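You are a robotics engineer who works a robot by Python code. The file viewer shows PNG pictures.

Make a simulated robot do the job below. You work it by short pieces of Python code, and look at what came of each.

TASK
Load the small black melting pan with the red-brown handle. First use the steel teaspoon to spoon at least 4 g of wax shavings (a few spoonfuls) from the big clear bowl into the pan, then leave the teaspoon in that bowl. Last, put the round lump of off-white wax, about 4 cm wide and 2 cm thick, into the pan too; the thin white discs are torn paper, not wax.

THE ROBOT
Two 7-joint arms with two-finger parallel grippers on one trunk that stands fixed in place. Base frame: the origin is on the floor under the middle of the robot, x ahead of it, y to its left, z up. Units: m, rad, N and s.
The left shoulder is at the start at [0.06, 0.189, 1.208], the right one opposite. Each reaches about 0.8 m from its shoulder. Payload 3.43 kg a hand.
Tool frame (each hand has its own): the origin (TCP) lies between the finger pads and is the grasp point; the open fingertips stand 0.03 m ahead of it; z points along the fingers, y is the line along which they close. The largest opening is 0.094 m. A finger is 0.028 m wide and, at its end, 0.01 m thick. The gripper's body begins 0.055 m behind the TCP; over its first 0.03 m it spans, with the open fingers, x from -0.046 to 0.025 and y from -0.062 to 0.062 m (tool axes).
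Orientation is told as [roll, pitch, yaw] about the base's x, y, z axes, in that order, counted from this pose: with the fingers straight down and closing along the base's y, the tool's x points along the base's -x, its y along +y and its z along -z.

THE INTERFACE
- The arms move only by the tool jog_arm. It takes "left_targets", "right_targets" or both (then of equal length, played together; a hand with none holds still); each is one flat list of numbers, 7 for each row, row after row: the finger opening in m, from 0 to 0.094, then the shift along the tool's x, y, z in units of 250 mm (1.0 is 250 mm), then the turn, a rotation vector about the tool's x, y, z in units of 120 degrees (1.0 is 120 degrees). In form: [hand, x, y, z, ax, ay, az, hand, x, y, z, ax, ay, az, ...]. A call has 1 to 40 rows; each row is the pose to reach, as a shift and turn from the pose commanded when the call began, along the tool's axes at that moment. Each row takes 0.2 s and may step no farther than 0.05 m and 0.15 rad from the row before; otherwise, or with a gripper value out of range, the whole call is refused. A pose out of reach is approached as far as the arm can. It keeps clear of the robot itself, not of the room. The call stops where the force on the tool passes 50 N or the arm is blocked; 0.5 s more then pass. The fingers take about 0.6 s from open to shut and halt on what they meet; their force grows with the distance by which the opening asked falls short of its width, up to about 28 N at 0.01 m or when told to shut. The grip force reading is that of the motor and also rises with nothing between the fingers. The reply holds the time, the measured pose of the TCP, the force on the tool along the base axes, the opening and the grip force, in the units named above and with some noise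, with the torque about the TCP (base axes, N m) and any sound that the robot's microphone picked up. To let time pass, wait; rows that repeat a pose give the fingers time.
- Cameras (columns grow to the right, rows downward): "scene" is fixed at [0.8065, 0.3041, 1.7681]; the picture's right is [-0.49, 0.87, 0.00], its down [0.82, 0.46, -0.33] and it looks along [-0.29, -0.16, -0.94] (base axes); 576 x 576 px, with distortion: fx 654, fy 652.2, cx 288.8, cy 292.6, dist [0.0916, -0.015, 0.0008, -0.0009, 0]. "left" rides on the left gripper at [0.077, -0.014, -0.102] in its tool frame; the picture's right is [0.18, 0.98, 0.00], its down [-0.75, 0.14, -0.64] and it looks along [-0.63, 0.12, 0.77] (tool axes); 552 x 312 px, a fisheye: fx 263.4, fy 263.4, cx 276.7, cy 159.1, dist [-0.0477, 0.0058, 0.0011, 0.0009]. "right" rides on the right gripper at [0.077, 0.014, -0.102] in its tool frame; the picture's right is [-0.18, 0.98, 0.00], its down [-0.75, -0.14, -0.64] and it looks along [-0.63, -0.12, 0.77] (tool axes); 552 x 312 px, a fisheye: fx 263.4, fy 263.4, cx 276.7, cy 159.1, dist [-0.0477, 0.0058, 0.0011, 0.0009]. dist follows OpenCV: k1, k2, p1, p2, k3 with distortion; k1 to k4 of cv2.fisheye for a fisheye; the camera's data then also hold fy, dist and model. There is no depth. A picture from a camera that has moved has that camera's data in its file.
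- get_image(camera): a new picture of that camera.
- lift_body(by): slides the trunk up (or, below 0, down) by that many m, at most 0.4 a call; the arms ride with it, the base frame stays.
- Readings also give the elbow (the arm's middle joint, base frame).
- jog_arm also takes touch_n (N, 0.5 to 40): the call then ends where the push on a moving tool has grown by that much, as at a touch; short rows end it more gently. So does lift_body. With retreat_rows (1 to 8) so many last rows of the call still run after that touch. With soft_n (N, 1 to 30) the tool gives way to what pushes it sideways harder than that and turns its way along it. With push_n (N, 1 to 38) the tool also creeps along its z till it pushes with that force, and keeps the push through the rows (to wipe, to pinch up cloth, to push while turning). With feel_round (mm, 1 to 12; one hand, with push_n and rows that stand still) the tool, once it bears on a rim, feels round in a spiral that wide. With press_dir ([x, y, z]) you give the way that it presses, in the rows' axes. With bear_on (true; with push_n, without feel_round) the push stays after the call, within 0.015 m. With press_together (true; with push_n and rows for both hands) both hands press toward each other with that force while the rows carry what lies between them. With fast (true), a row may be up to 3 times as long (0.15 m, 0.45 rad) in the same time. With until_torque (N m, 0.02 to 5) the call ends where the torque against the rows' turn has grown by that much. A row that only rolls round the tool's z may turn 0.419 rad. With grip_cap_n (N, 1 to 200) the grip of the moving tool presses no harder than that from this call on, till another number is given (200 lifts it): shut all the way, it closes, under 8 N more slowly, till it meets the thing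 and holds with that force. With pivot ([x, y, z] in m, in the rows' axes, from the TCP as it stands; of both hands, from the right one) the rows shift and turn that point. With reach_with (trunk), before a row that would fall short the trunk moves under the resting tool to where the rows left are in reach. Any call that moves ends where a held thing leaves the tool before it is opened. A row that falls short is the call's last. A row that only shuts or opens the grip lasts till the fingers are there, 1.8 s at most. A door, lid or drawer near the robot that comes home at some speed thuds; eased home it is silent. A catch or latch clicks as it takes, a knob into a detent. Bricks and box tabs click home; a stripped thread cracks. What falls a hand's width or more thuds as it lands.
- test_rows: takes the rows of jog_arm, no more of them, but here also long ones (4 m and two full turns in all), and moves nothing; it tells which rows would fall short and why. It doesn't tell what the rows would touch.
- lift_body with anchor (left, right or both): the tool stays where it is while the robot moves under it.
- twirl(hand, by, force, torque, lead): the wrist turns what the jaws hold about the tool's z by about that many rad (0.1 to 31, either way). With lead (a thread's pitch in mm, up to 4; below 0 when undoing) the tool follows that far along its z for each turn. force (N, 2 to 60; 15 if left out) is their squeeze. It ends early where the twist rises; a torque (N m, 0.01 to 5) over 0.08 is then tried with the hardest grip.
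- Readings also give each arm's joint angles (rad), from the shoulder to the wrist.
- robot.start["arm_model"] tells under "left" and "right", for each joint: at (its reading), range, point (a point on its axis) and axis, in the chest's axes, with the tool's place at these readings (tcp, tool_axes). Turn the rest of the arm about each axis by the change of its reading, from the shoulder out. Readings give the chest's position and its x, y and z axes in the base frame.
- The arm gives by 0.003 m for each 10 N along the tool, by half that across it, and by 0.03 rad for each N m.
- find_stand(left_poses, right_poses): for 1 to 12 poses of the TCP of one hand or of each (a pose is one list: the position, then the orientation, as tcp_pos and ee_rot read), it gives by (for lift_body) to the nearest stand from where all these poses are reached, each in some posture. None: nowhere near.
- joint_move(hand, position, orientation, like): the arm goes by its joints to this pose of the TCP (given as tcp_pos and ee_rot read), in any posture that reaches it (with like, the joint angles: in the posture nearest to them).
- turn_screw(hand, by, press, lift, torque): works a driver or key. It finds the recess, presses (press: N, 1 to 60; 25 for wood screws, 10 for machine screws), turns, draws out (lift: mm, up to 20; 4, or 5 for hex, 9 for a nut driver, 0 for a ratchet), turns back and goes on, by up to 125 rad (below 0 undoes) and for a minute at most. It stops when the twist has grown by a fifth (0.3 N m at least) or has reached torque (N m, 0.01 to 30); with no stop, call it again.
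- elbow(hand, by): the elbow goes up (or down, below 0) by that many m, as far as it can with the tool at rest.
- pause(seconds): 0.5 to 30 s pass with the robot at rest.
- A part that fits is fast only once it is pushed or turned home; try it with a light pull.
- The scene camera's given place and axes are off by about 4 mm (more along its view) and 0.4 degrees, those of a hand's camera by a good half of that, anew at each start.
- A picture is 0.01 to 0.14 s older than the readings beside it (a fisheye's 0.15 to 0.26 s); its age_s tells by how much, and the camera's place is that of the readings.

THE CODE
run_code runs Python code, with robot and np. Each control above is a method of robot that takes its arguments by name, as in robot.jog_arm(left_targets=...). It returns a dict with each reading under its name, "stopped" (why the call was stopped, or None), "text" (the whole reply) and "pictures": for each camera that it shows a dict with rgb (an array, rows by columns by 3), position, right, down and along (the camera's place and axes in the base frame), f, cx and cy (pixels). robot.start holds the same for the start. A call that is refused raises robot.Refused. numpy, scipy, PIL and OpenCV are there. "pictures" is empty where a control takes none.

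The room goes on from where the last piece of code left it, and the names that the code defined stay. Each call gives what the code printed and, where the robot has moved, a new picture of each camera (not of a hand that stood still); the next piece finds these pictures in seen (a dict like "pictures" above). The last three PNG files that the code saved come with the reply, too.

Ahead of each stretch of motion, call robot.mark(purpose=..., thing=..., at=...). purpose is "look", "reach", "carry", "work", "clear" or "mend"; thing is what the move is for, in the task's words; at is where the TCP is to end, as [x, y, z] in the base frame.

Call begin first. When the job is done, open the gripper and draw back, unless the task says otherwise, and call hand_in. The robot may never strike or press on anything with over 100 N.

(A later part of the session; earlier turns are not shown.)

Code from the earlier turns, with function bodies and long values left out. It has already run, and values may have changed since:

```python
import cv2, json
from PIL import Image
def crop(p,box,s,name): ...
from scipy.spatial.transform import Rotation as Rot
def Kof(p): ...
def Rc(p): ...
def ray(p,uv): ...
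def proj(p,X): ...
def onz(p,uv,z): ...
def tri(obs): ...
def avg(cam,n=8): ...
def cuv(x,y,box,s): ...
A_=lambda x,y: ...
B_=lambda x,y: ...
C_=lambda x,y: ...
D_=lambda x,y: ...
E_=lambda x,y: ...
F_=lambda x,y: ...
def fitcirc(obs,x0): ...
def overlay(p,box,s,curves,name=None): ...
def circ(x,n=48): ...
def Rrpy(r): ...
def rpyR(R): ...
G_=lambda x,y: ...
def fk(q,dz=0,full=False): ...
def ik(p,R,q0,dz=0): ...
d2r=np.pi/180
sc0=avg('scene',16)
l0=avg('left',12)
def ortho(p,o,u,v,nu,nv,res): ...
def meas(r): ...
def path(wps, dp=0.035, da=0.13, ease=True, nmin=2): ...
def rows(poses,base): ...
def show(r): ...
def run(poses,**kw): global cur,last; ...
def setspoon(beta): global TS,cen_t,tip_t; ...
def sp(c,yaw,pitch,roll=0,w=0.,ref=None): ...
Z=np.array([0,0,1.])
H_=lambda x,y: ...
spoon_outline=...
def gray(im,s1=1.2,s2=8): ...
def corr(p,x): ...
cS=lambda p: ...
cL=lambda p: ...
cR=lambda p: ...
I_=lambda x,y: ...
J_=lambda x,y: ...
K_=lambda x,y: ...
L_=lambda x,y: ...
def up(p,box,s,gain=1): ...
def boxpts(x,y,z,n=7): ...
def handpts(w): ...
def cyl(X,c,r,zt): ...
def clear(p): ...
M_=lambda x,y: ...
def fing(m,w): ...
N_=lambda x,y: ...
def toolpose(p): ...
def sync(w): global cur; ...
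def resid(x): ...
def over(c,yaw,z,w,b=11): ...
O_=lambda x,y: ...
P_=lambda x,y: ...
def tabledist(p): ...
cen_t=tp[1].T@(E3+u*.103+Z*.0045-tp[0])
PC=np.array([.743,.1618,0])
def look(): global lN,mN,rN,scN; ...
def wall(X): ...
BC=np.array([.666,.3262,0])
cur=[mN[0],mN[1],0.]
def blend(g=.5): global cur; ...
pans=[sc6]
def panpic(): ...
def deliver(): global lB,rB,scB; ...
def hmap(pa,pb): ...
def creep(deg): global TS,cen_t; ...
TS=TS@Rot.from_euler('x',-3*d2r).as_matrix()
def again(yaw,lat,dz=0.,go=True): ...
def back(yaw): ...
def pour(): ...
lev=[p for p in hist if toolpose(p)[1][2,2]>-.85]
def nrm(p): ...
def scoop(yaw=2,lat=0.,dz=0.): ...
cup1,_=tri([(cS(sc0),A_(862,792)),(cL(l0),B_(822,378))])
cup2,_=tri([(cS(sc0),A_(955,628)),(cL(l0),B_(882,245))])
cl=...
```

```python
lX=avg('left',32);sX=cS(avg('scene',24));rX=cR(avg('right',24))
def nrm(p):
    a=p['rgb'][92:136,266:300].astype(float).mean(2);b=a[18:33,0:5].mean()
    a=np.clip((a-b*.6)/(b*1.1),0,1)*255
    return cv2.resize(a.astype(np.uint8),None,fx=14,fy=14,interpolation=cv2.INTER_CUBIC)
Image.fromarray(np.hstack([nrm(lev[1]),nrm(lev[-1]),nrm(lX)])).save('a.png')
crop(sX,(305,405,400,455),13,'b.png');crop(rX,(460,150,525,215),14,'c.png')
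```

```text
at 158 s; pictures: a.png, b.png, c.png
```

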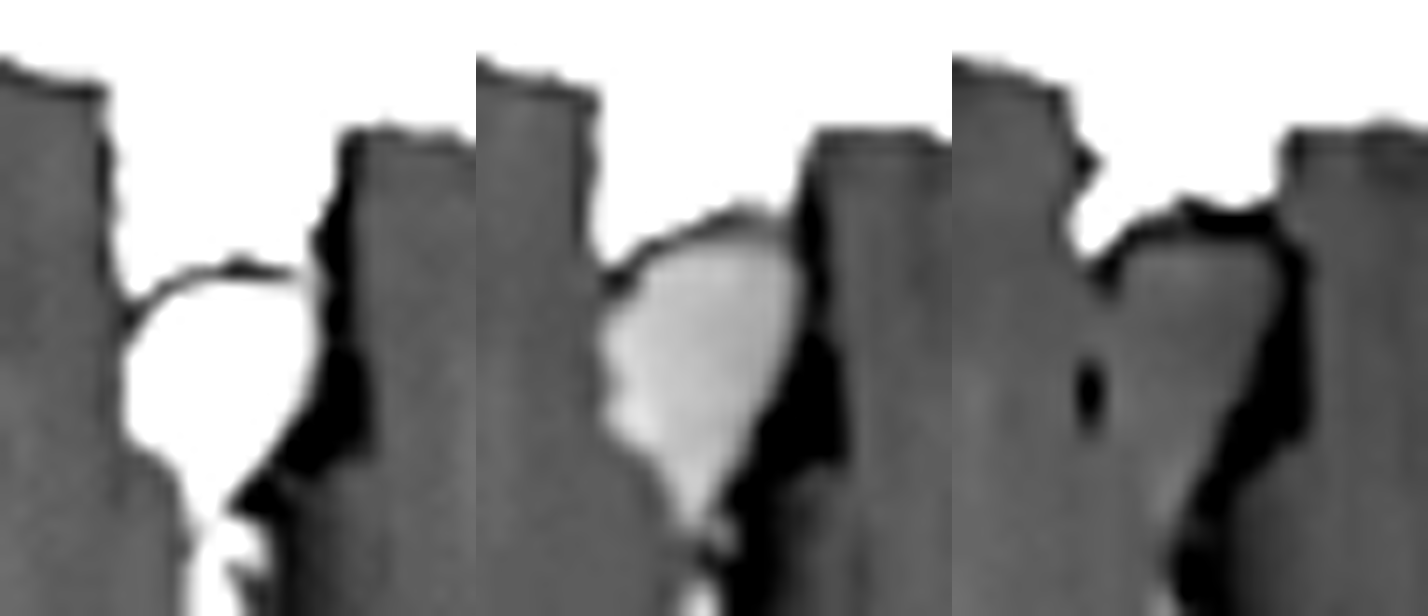

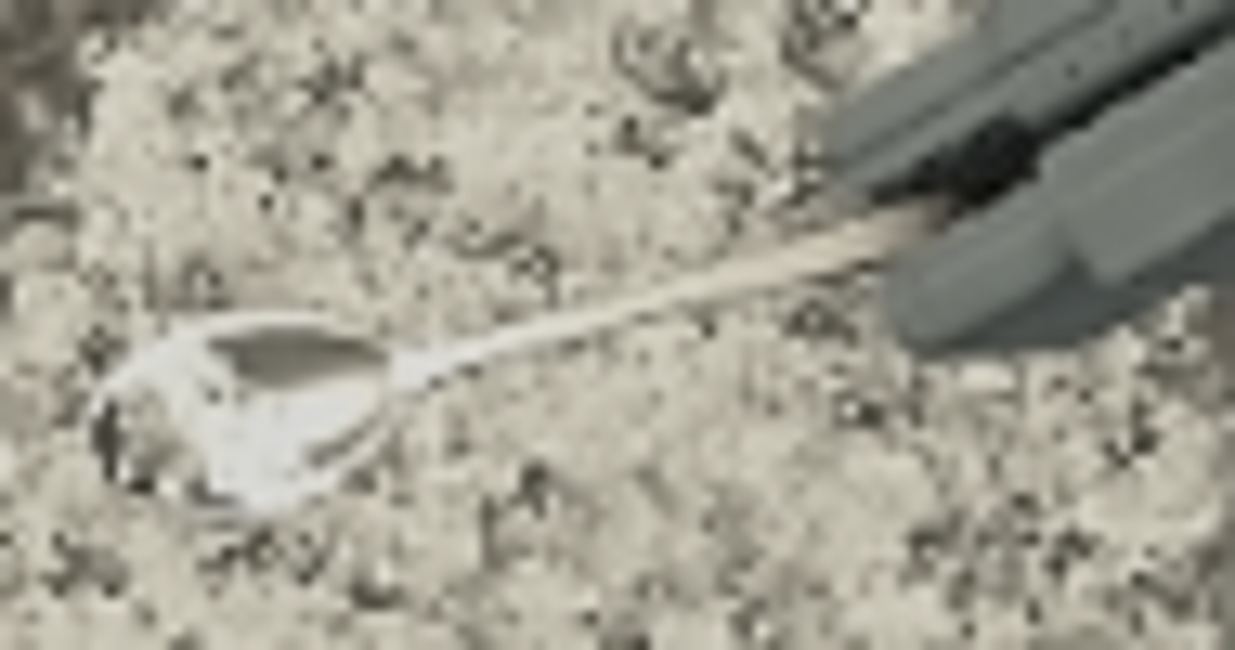

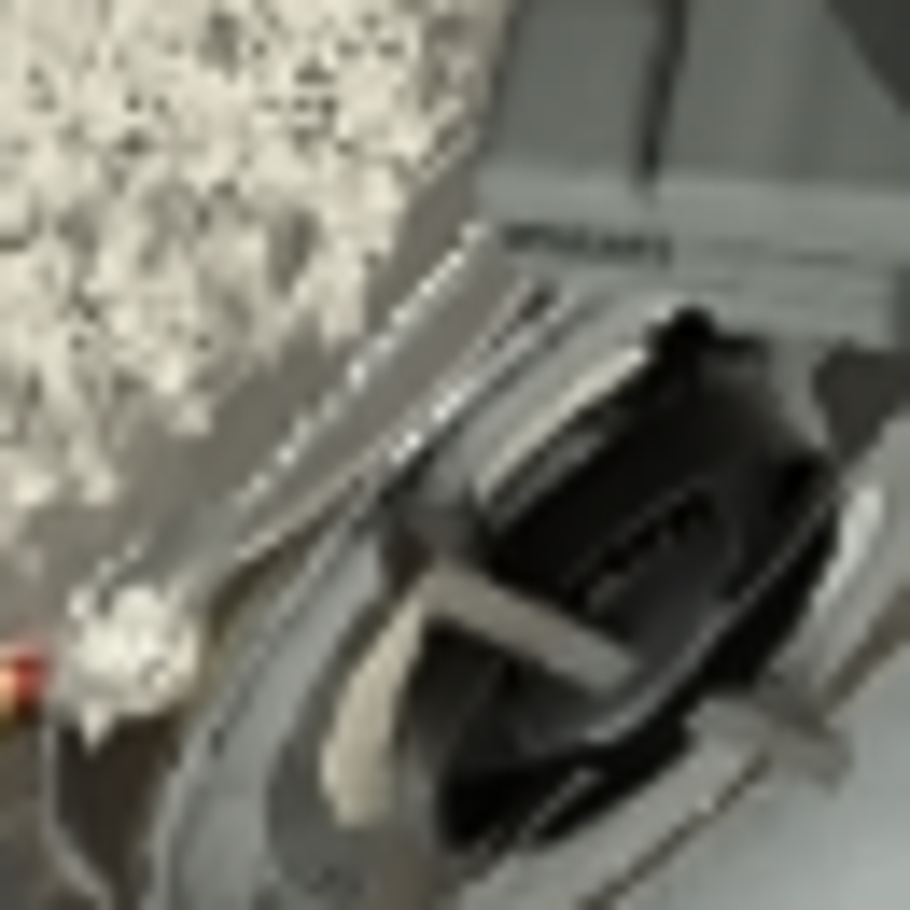

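```python
creep(2.0);TS=TS@Rot.from_euler('x',-2*d2r).as_matrix()
def pour():
    return [sp([.722,.222,.859],-30,-3),sp(PC+[-.003,.014,.840],-21,-2),sp(PC+[-.002,-.002,.815],-16,5,-4),sp(PC+[-.004,-.007,.803],-2,21,-32),sp(PC+[-.005,-.008,.798],14,31,-66)]
print(np.min([clear(p) for p in path([cur]+pour(),dp=.013,da=.1)],0))
blend(.3)
if np.min([clear(p) for p in path([cur]+pour(),dp=.013,da=.1)],0)[0]>.008:
    ok=deliver();look();pans.append(scN);panpic()
```

```text
[0.0143 0.0382 0.053 ]
every row is in reach
stopped: None t 163.1 p [0.6478, 0.1874, 0.8386] rpy [  5.7 -29.9 -19.4] F [-0.2, -0.6, 0.4] T [0.03, -0.01, -0.01] w 0.0065 21.4 q [0.026, 1.061, 0.014, 1.431, 0.656, 0.136, -0.969] chest [0.0023, 0.0005, 1.0911]
  err [-0.0011  0.0022  0.0011] [-0.0036 -0.0031 -0.0013]
stopped: None t 166.1 p [0.6591, 0.1489, 0.8555] rpy [-46.6   9.   43. ] F [-0.1, 1.0, -0.4] T [-0.04, 0.01, 0.01] w 0.0067 23.0 q [0.162, 1.243, -0.077, 1.236, 1.244, 0.777, -0.304] chest [0.0023, 0.0007, 1.0911]
  err [0.001  0.0027 0.0011] [-0.0005  0.0011  0.0013]
pose err [0.0015 0.0018 0.0016] [-0.0004  0.0029  0.0008]
at 166 s; pictures: scene, left, a.png, b.png, c.png
```

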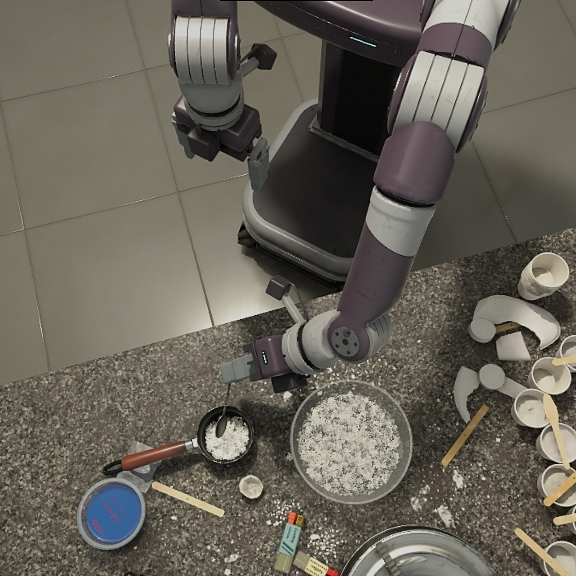

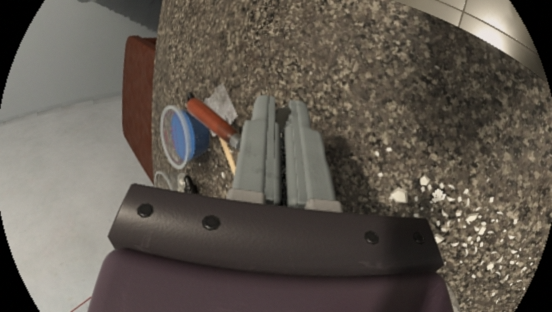

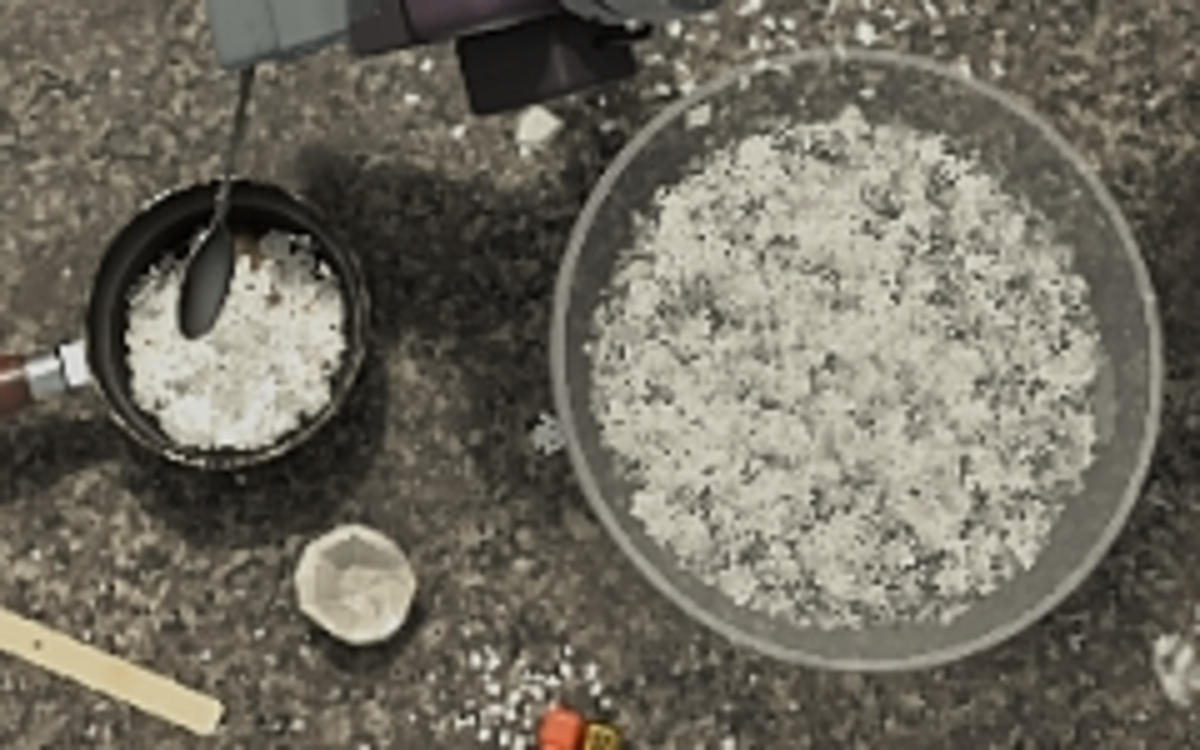

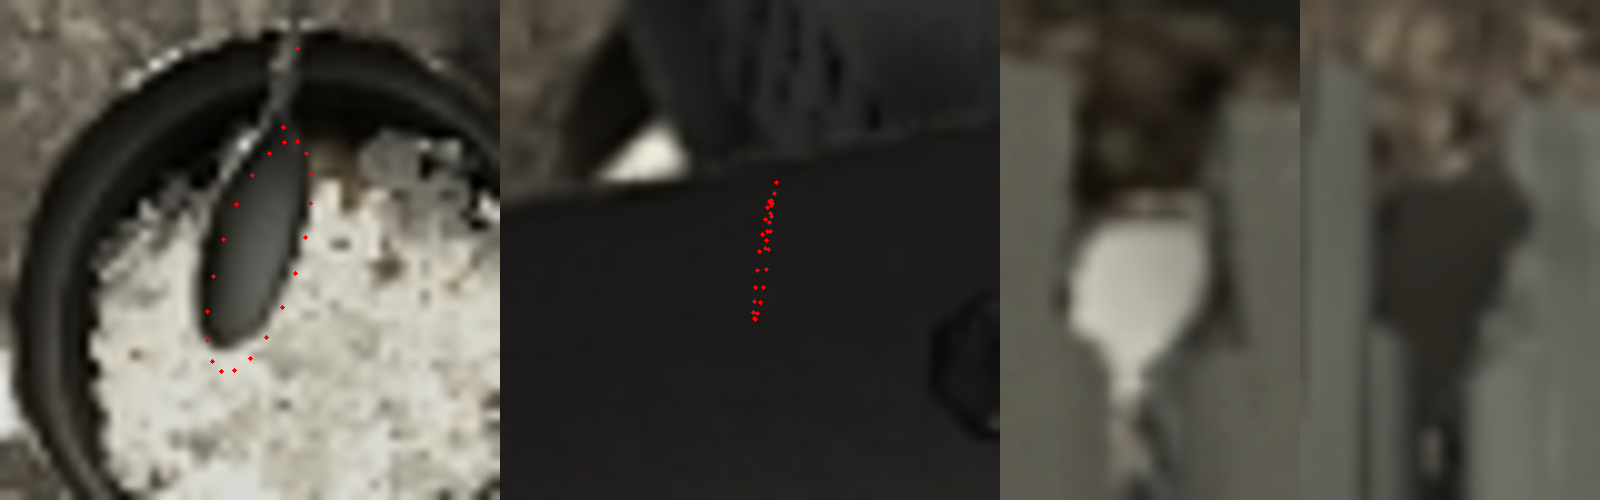

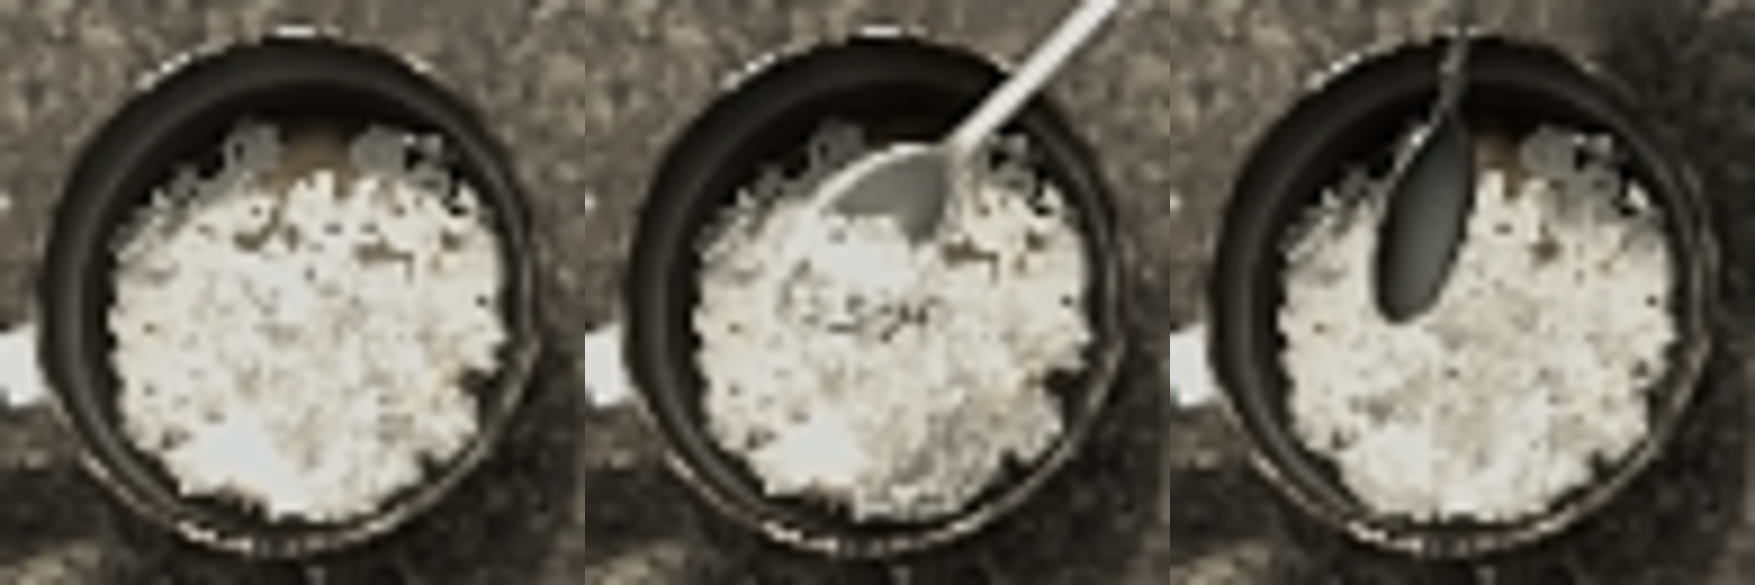

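```python
creep(-.9);TS=TS@Rot.from_euler('x',1.5*d2r).as_matrix();cen_t=cen_t-TS[:,0]*.002
def scoop(yaw=2,lat=0.,dz=0.):
    u=np.array([np.cos(yaw*d2r),np.sin(yaw*d2r),0]);v=np.cross(Z,u)
    W=[(-.003,.799,32),(.018,.782+dz,31),(.031,.773+dz,26),(.040,.773+dz,18),(.047,.779+dz*.7,10),(.052,.792,3),(.050,.815,-2),(.045,.857,-3)]
    return [sp(BC+u*s+v*lat+Z*z,yaw,pt) for s,z,pt in W]
def pour():
    return [sp([.736,.232,.859],-14,-3),sp(PC+[-.001,.016,.836],-17,-2),sp(PC+[-.002,-.002,.815],-16,5,-4),sp(PC+[-.004,-.006,.803],-2,21,-32),sp(PC+[-.005,-.007,.799],14,31,-66)]
blend(.4)
again(-5,.002,go=False)
```

```text
35 hand 0.0183 0.0079 spoon 0.0239 0.0018 pan 0.0235
every row is in reach
at 166 s; pictures: scene
```

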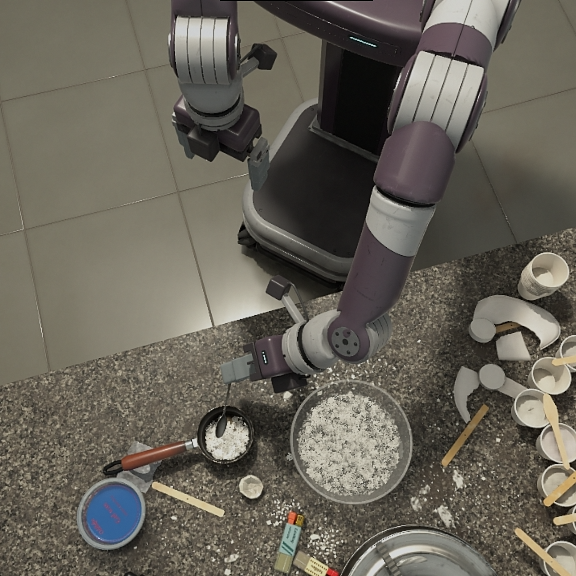

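```python
def scoop(yaw=2,lat=0.,dz=0.):
    u=np.array([np.cos(yaw*d2r),np.sin(yaw*d2r),0]);v=np.cross(Z,u)
    W=[(-.003,.799,32),(.017,.782+dz,31),(.030,.773+dz,26),(.038,.773+dz,18),(.045,.7795+dz*.7,11),(.050,.792,4),(.049,.815,-2),(.045,.857,-3)]
    return [sp(BC+u*s+v*lat+Z*z,yaw,pt) for s,z,pt in W]
ok=again(-5,.002)
if ok: look();pans.append(scN)
```

```text
35 hand 0.0183 0.0072 spoon 0.0239 0.0037 pan 0.0235
every row is in reach
stopped: None t 173.6 p [0.6147, 0.3336, 0.8665] rpy [  9.6 -38.6 -10.5] F [-0.1, 0.4, 0.5] T [0.01, 0.01, 0.02] w 0.0067 22.7 q [0.304, 0.508, 0.995, 0.916, 1.269, 0.147, -1.644] chest [0.0024, 0.0012, 1.0901]
  err [-0.0006  0.0026  0.0007] [-0.0023 -0.0044  0.0021]
pose err [-0.0001 -0.001   0.0002] [-0.0031 -0.0039  0.0024]
at 174 s; pictures: scene, left, a.png, b.png
```

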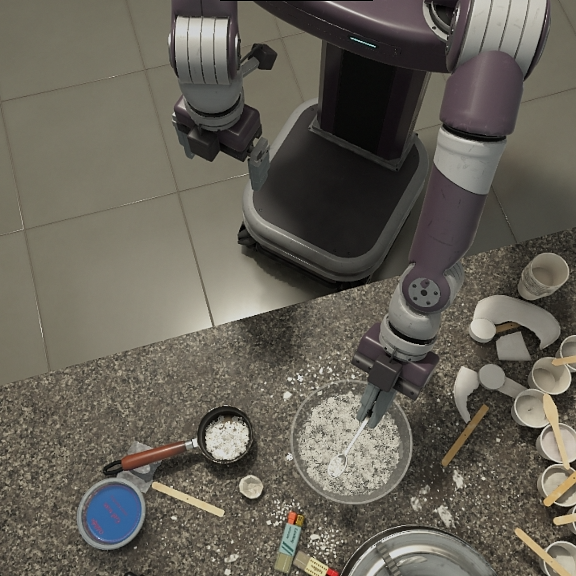

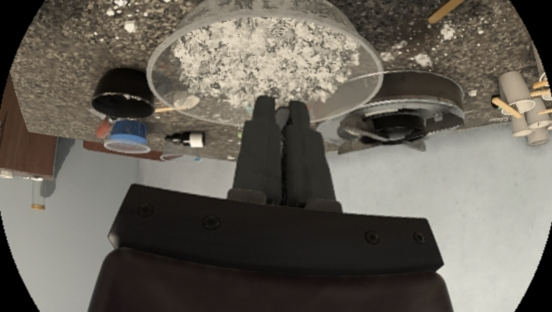

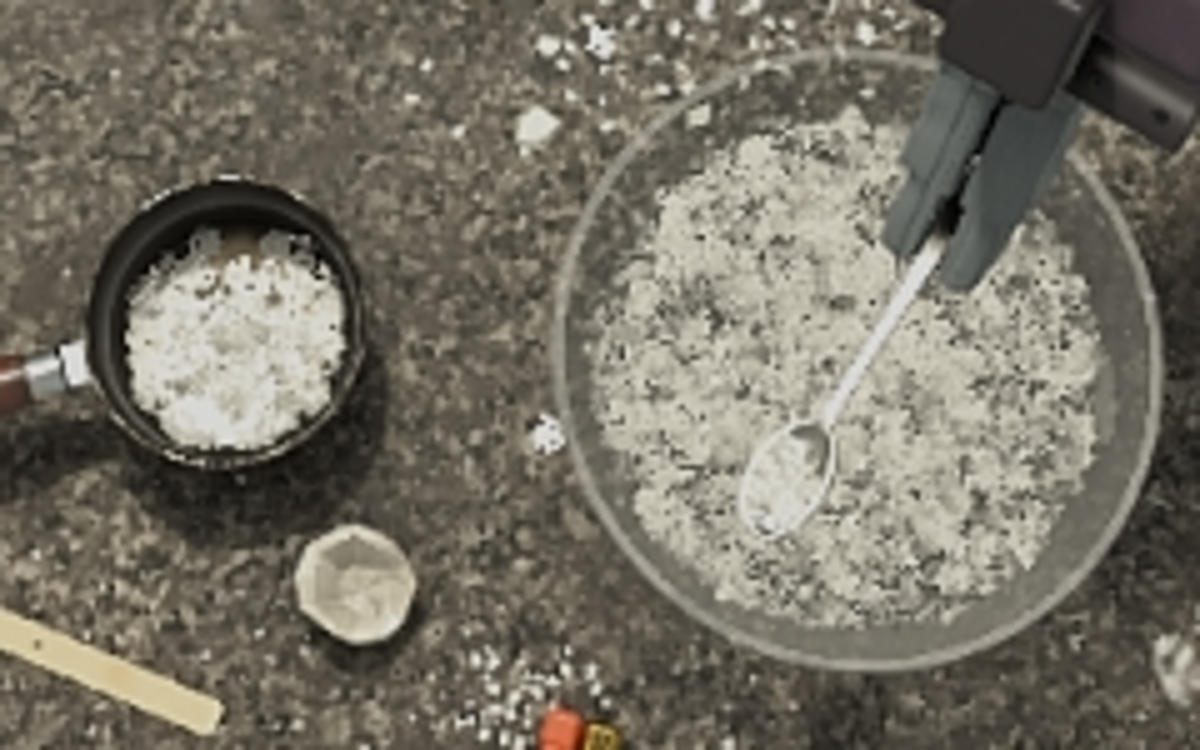

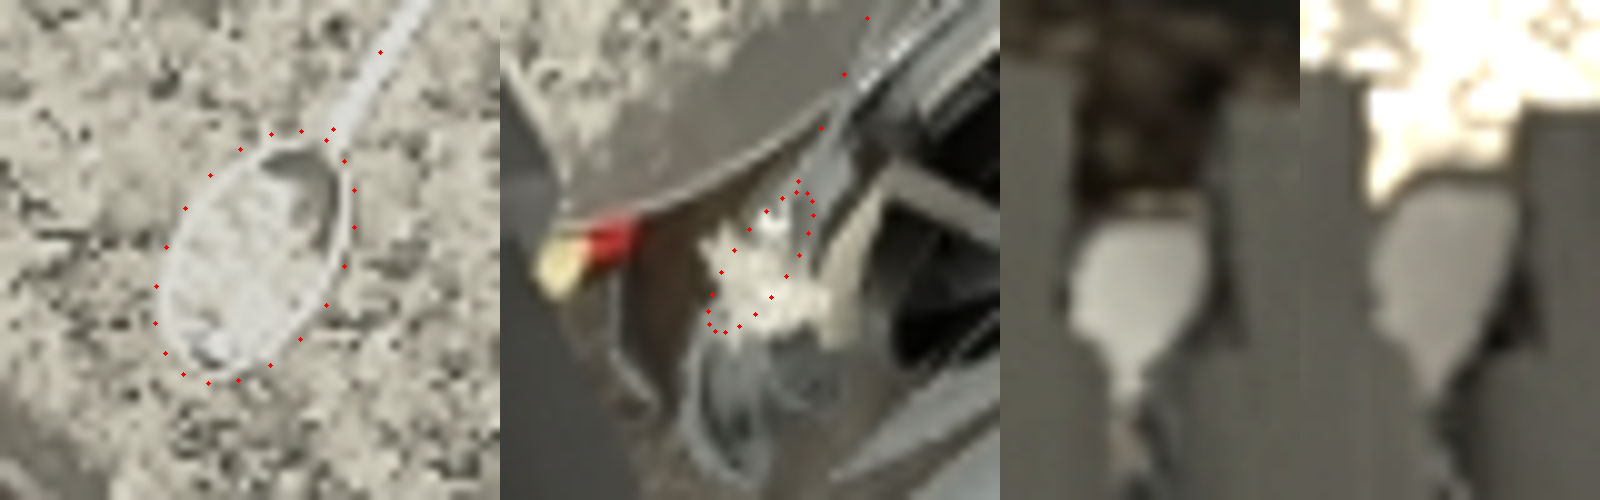

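```python
lA=lN;blend(.3);ok=deliver();look();pans.append(scN);panpic()
overlay(cL(lA),(80,60,170,130),12,[circ([PC[0],PC[1],.7885,.041]),circ([PC[0],PC[1],.760,.034]),circ([PC[0],PC[1],.765,.015])],'d.png')
```

```text
every row is in reach
stopped: None t 177.1 p [0.6507, 0.1865, 0.838] rpy [  4.1 -30.7 -18.4] F [-0.5, -0.5, 0.6] T [0.01, -0.02, 0.0] w 0.0067 23.0 q [0.033, 1.014, 0.122, 1.354, 0.745, 0.161, -1.044] chest [0.0025, 0.0009, 1.0901]
  err [0.     0.0015 0.0008] [-0.0015 -0.0007  0.0005]
stopped: None t 180.4 p [0.6571, 0.1494, 0.8537] rpy [-47.7   8.8  44.1] F [0.4, -0.6, -1.0] T [0.01, 0.01, -0.02] w 0.0067 22.8 q [0.164, 1.196, 0.007, 1.22, 1.302, 0.763, -0.351] chest [0.0028, 0.001, 1.0901]
  err [-0.0023  0.0019 -0.0005] [ 0.0004 -0.0028 -0.0025]
pose err [-0.0012  0.0021 -0.0003] [ 0.0003 -0.0007  0.0007]
at 181 s; pictures: scene, left, b.png, c.png, d.png
```

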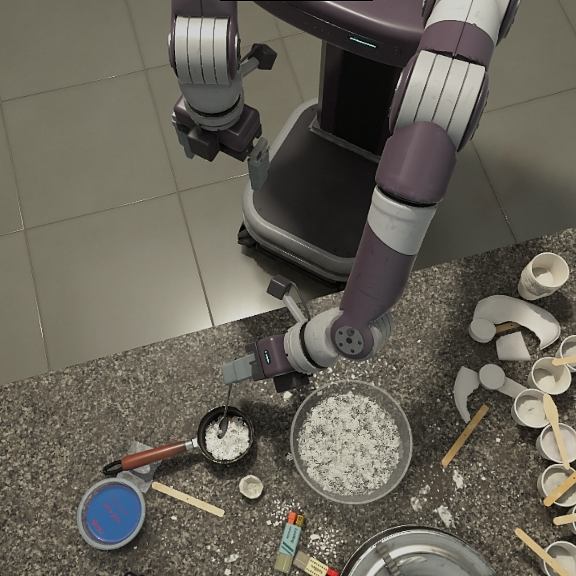

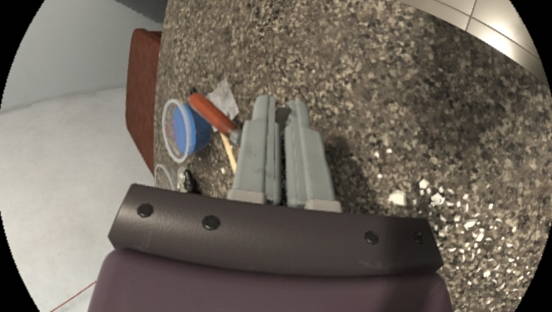

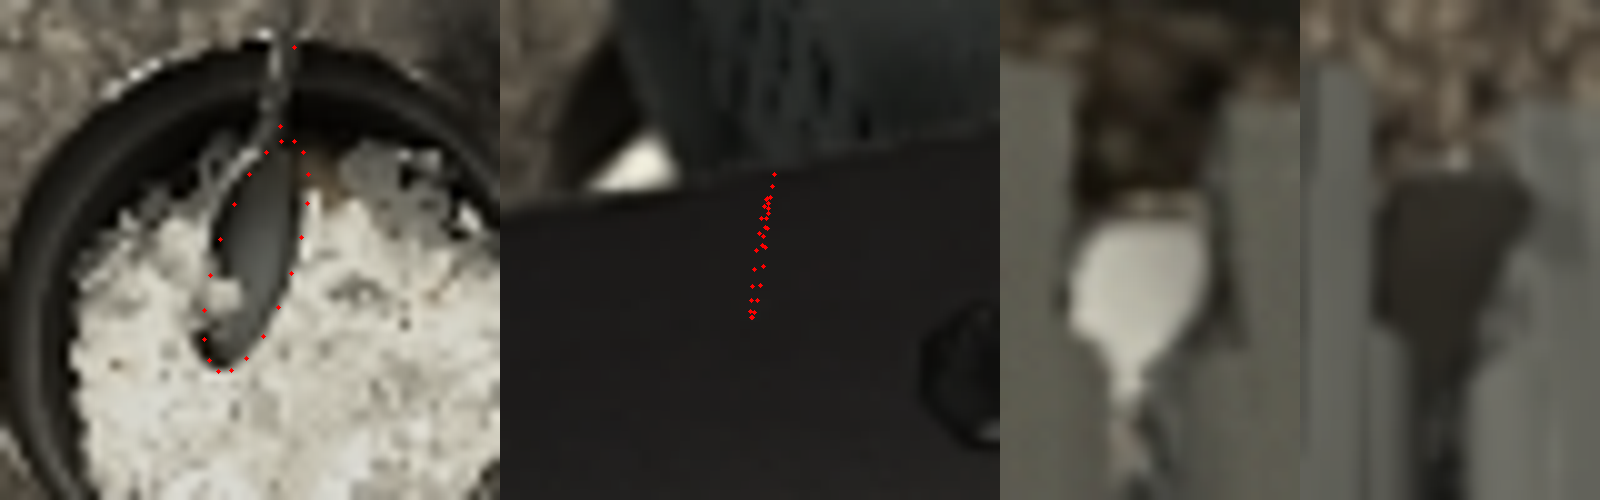

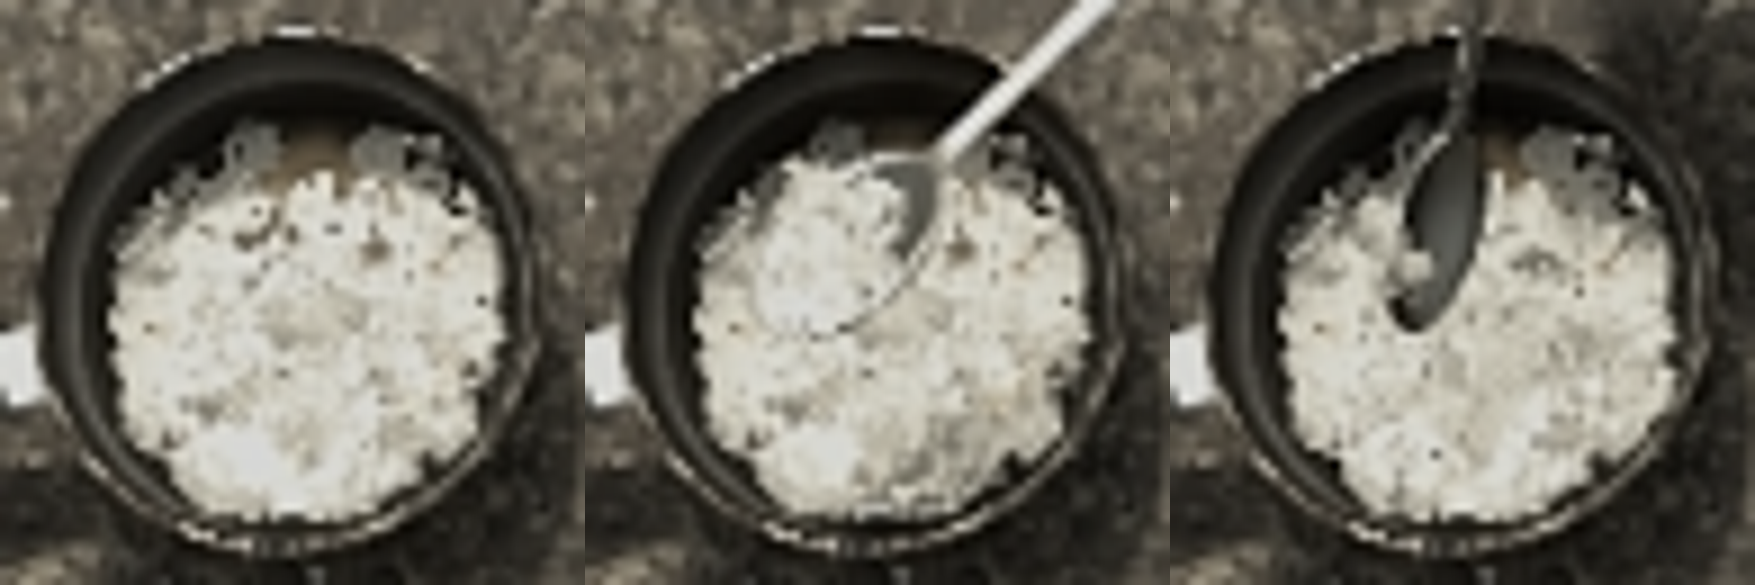

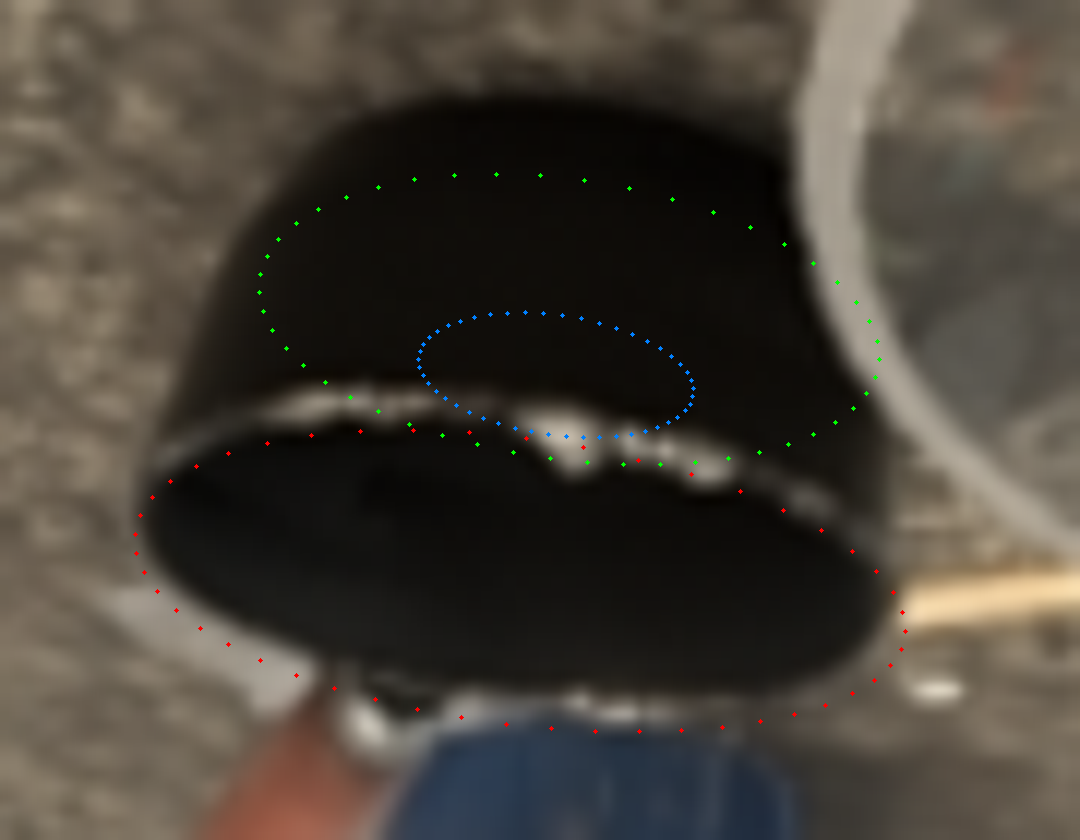

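```python
blend(.4);creep(-.5)
ok=again(-20,-.001)
if ok: look();pans.append(scN)
```

```text
36 hand 0.0182 0.0068 spoon 0.0241 0.0037 pan 0.024
every row is in reach
stopped: None t 188.1 p [0.6175, 0.342, 0.8642] rpy [  9.7 -38.8 -25.8] F [1.1, 0.4, 0.1] T [-0.05, -0.01, -0.03] w 0.006 21.3 q [0.393, 0.707, 0.63, 1.134, 1.41, 0.361, -2.072] chest [0.0024, 0.0013, 1.0901]
  err [ 0.0004  0.0008 -0.0015] [-0.0004  0.0011 -0.0017]
pose err [-0.0001 -0.0013 -0.0012] [-0.0005  0.0022 -0.0015]
at 188 s; pictures: scene, left, a.png, b.png
```

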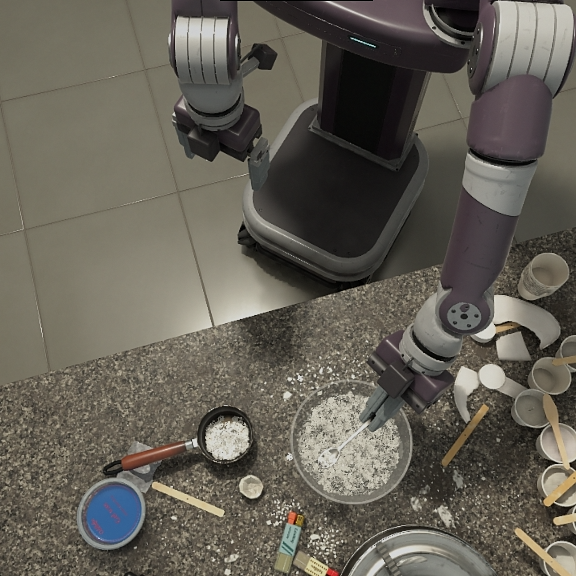

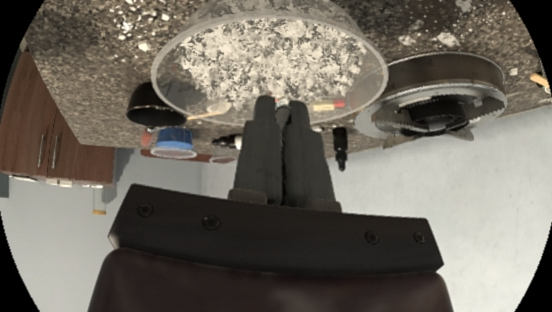

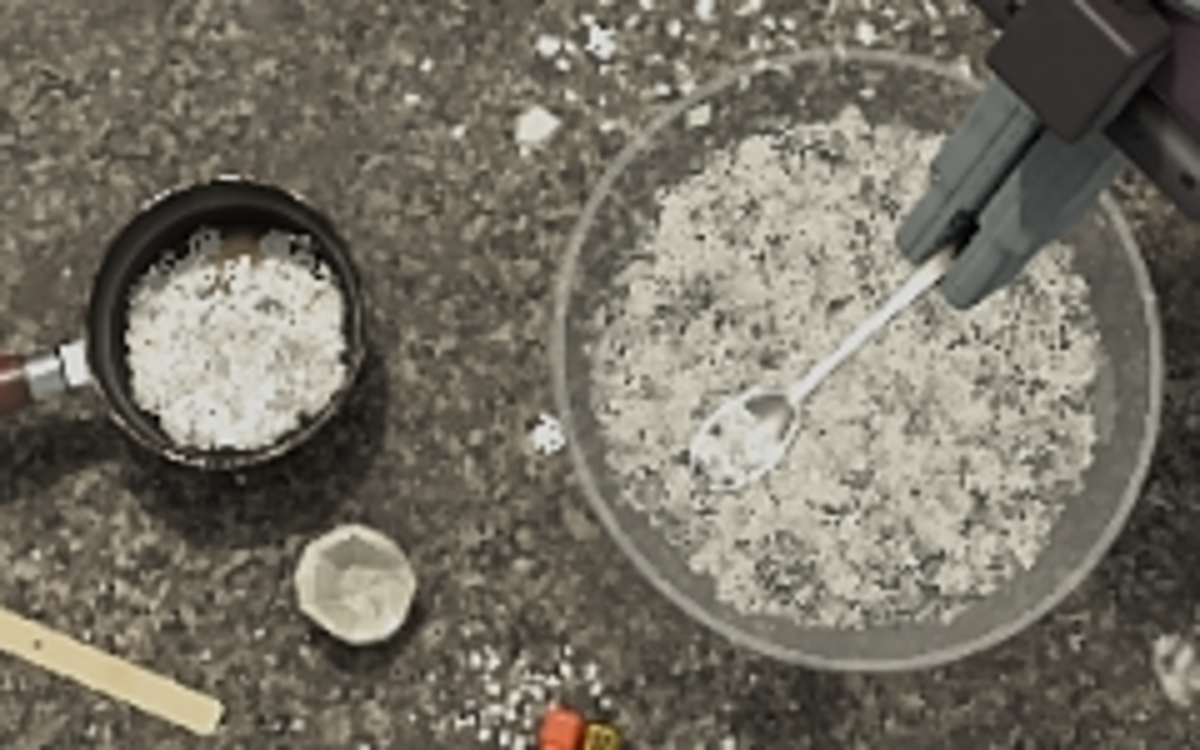

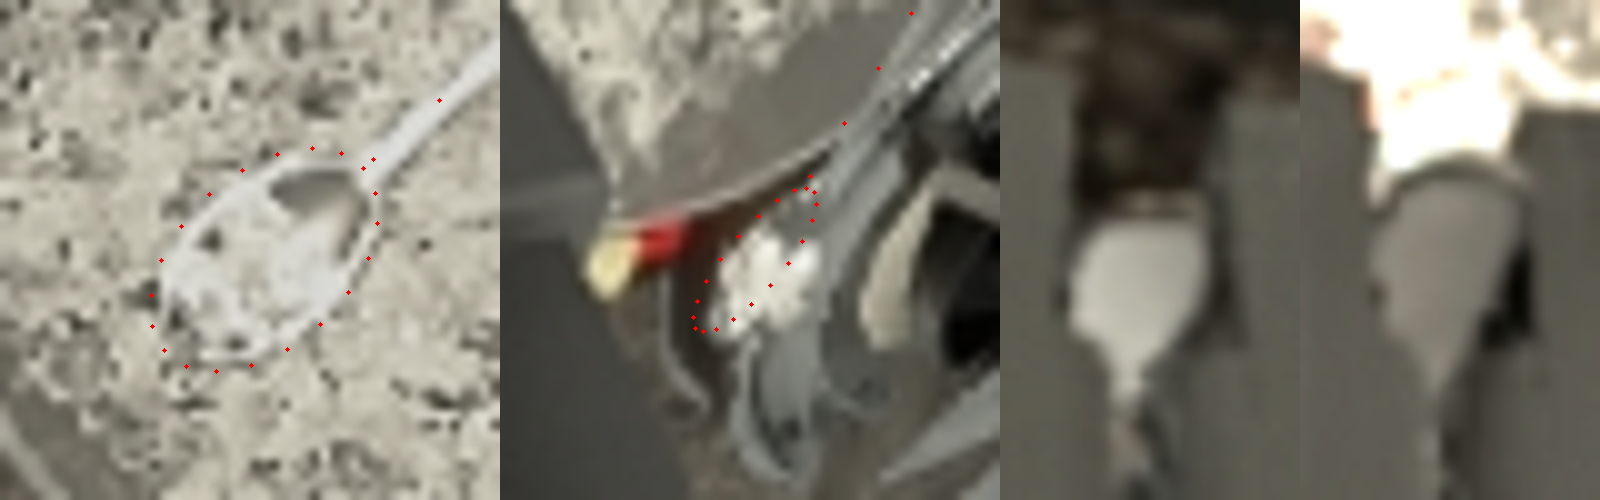

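```python
blend(.4);ok=deliver();look();pans.append(scN);panpic()
```

```text
every row is in reach
stopped: None t 191.7 p [0.6497, 0.1863, 0.8371] rpy [  4.3 -31.2 -18.9] F [0.5, -0.9, -0.7] T [0.04, 0.01, 0.01] w 0.006 21.6 q [0.035, 1.122, -0.103, 1.499, 0.934, 0.141, -1.241] chest [0.0026, 0.0008, 1.0901]
  err [-0.0009  0.0012  0.    ] [ 0.0008 -0.0008 -0.0054]
stopped: None t 194.9 p [0.6608, 0.1501, 0.8541] rpy [-47.6   8.4  44.5] F [0.0, 0.2, -0.2] T [0.0, -0.04, -0.01] w 0.006 21.1 q [0.161, 1.272, -0.155, 1.312, 1.316, 0.747, -0.361] chest [0.0028, 0.001, 1.0901]
  err [ 0.0016  0.0027 -0.0001] [ 0.0026 -0.0022 -0.0013]
pose err [0.0022 0.0015 0.0011] [ 0.0029 -0.0021  0.0009]
at 195 s; pictures: scene, left, a.png, b.png, c.png
```

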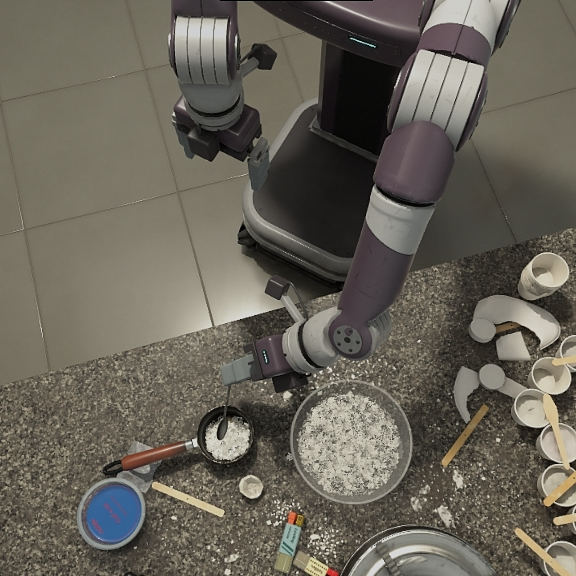

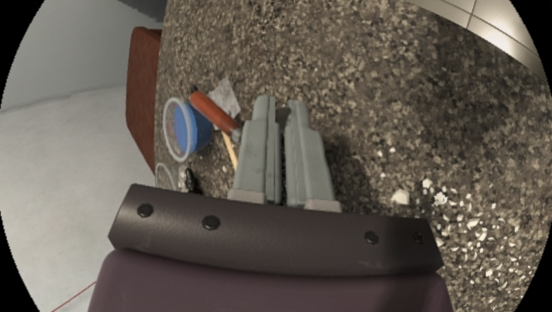

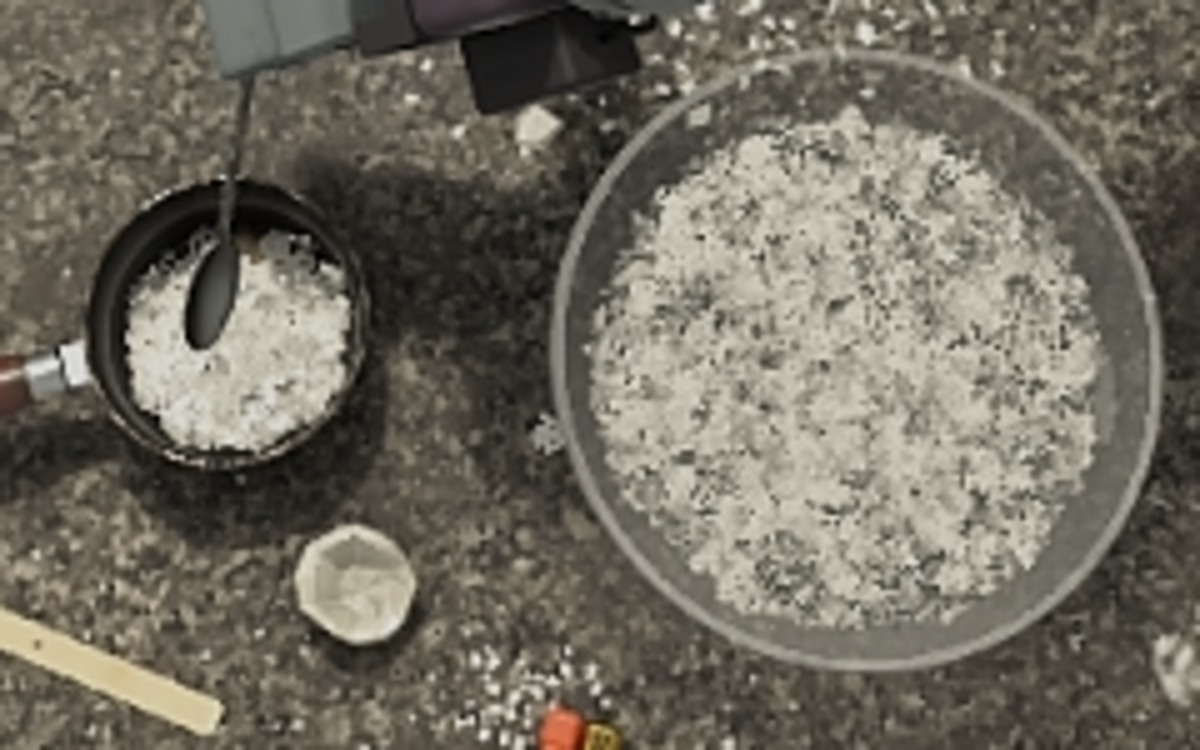

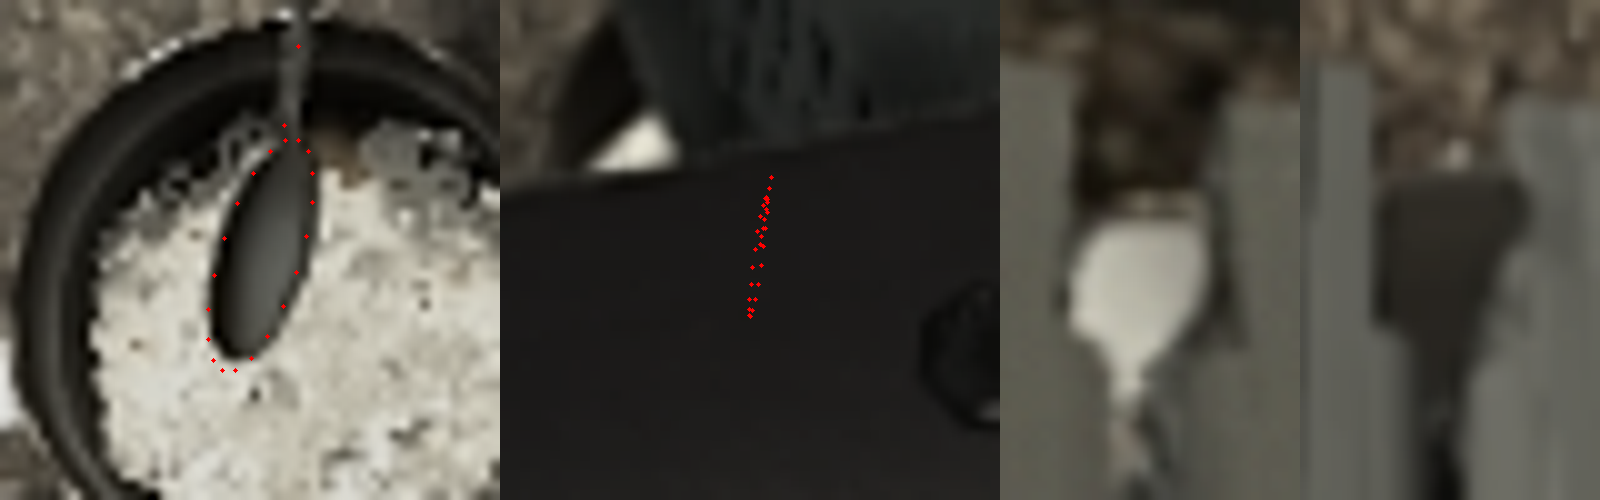

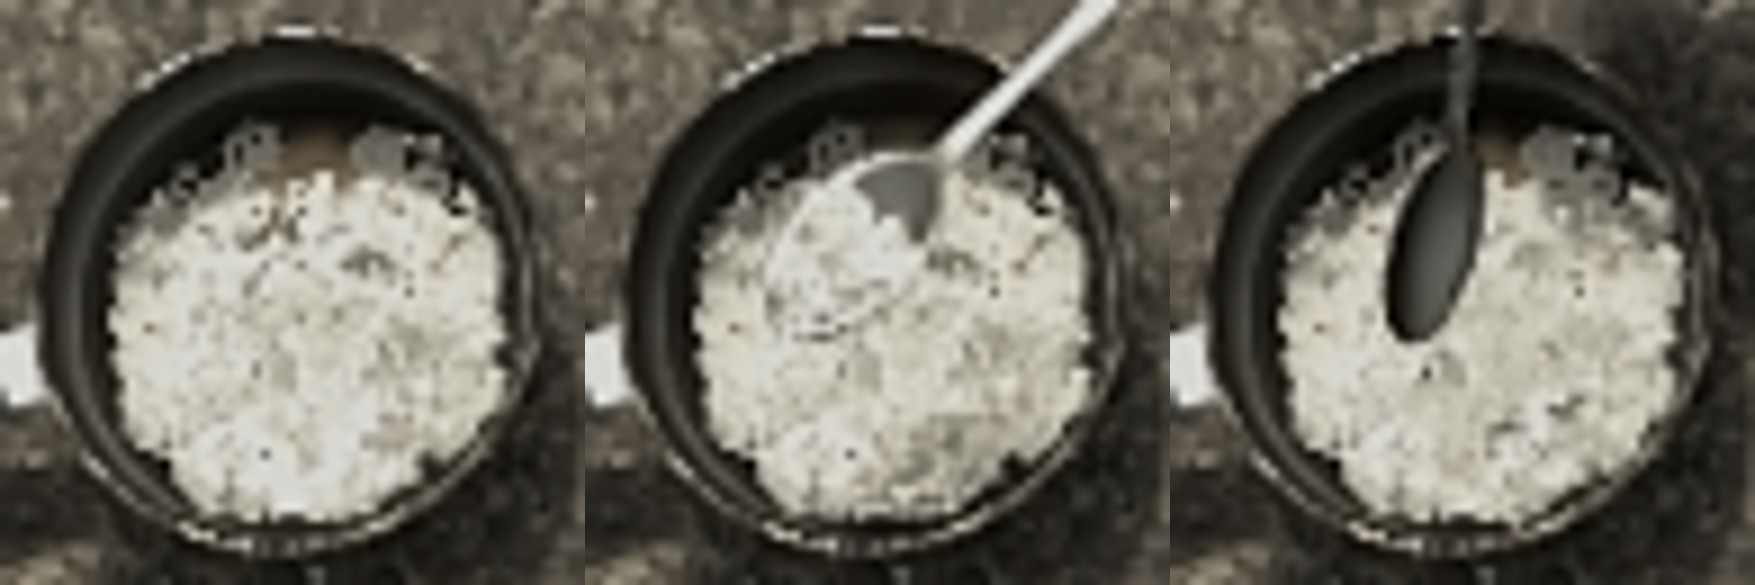

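```python
blend(.5)
yaw=-10;uL=np.array([np.cos(yaw*d2r),np.sin(yaw*d2r),0])
put=sp(BC+uL*.044+Z*.783,yaw,9)
ps=path([cur,sp(PC+[-.006,.004,.824],2,21,-28),sp([.728,.23,.846],-4,16,-10),sp(BC+uL*.046+[0,-.012,.832],-9,12,0),sp(BC+uL*.045+Z*.80,yaw,10),put],dp=.02,da=.13)
print(len(ps),min(wall(p[0]+handpts(.007)@p[1].T) for p in ps),min(wall(spoon_outline(p)) for p in ps),wall(put[0]+handpts(.018)@put[1].T))
t=robot.test_rows(left_targets=rows(ps,cur))['text'];print(t)
if t.startswith('every') and wall(put[0]+handpts(.018)@put[1].T)>.004:
    robot.mark(purpose='carry',thing='steel teaspoon into the big clear bowl',at=list(map(float,put[0])))
    r=run(ps)
    if not r['stopped']:
        upp=(put[0]+Z*.062+uL*.004,put[1],.018)
        robot.mark(purpose='clear',thing='steel teaspoon',at=list(map(float,upp[0])))
        r=run([(put[0],put[1],.018)]+path([(put[0],put[1],.018),upp],dp=.018))
scN=cS(avg('scene',8));lN=avg('left',8);crop(scN,(180,370,420,520),5,'a.png');crop(lN,(100,0,420,180),4,'b.png')
```

```text
19 0.01023692091700766 0.0067329950903041265 0.008283370569393392
every row is in reach
stopped: None t 199.3 p [0.6169, 0.3337, 0.8113] rpy [  8.4 -26.9 -14.9] F [0.6, 1.1, 0.3] T [0.03, -0.02, -0.01] w 0.006 21.8 q [0.293, 1.089, 0.049, 1.41, 0.782, 0.157, -1.267] chest [0.0026, 0.0012, 1.0901]
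  err [-0.0014  0.0007 -0.0002] [-0.0007 -0.0005  0.0024]
stopped: None t 201.4 p [0.62, 0.3324, 0.8734] rpy [  8.4 -26.9 -14.9] F [-0.1, -0.7, -0.5] T [-0.01, 0.01, 0.04] w 0.0182 0.1 q [0.288, 0.998, -0.058, 1.506, 0.473, 0.241, -0.949] chest [0.0025, 0.0012, 1.0901]
  err [-0.0023  0.0001 -0.0001] [-0.0004  0.0004  0.0024]
at 202 s; pictures: scene, left, a.png, b.png
```

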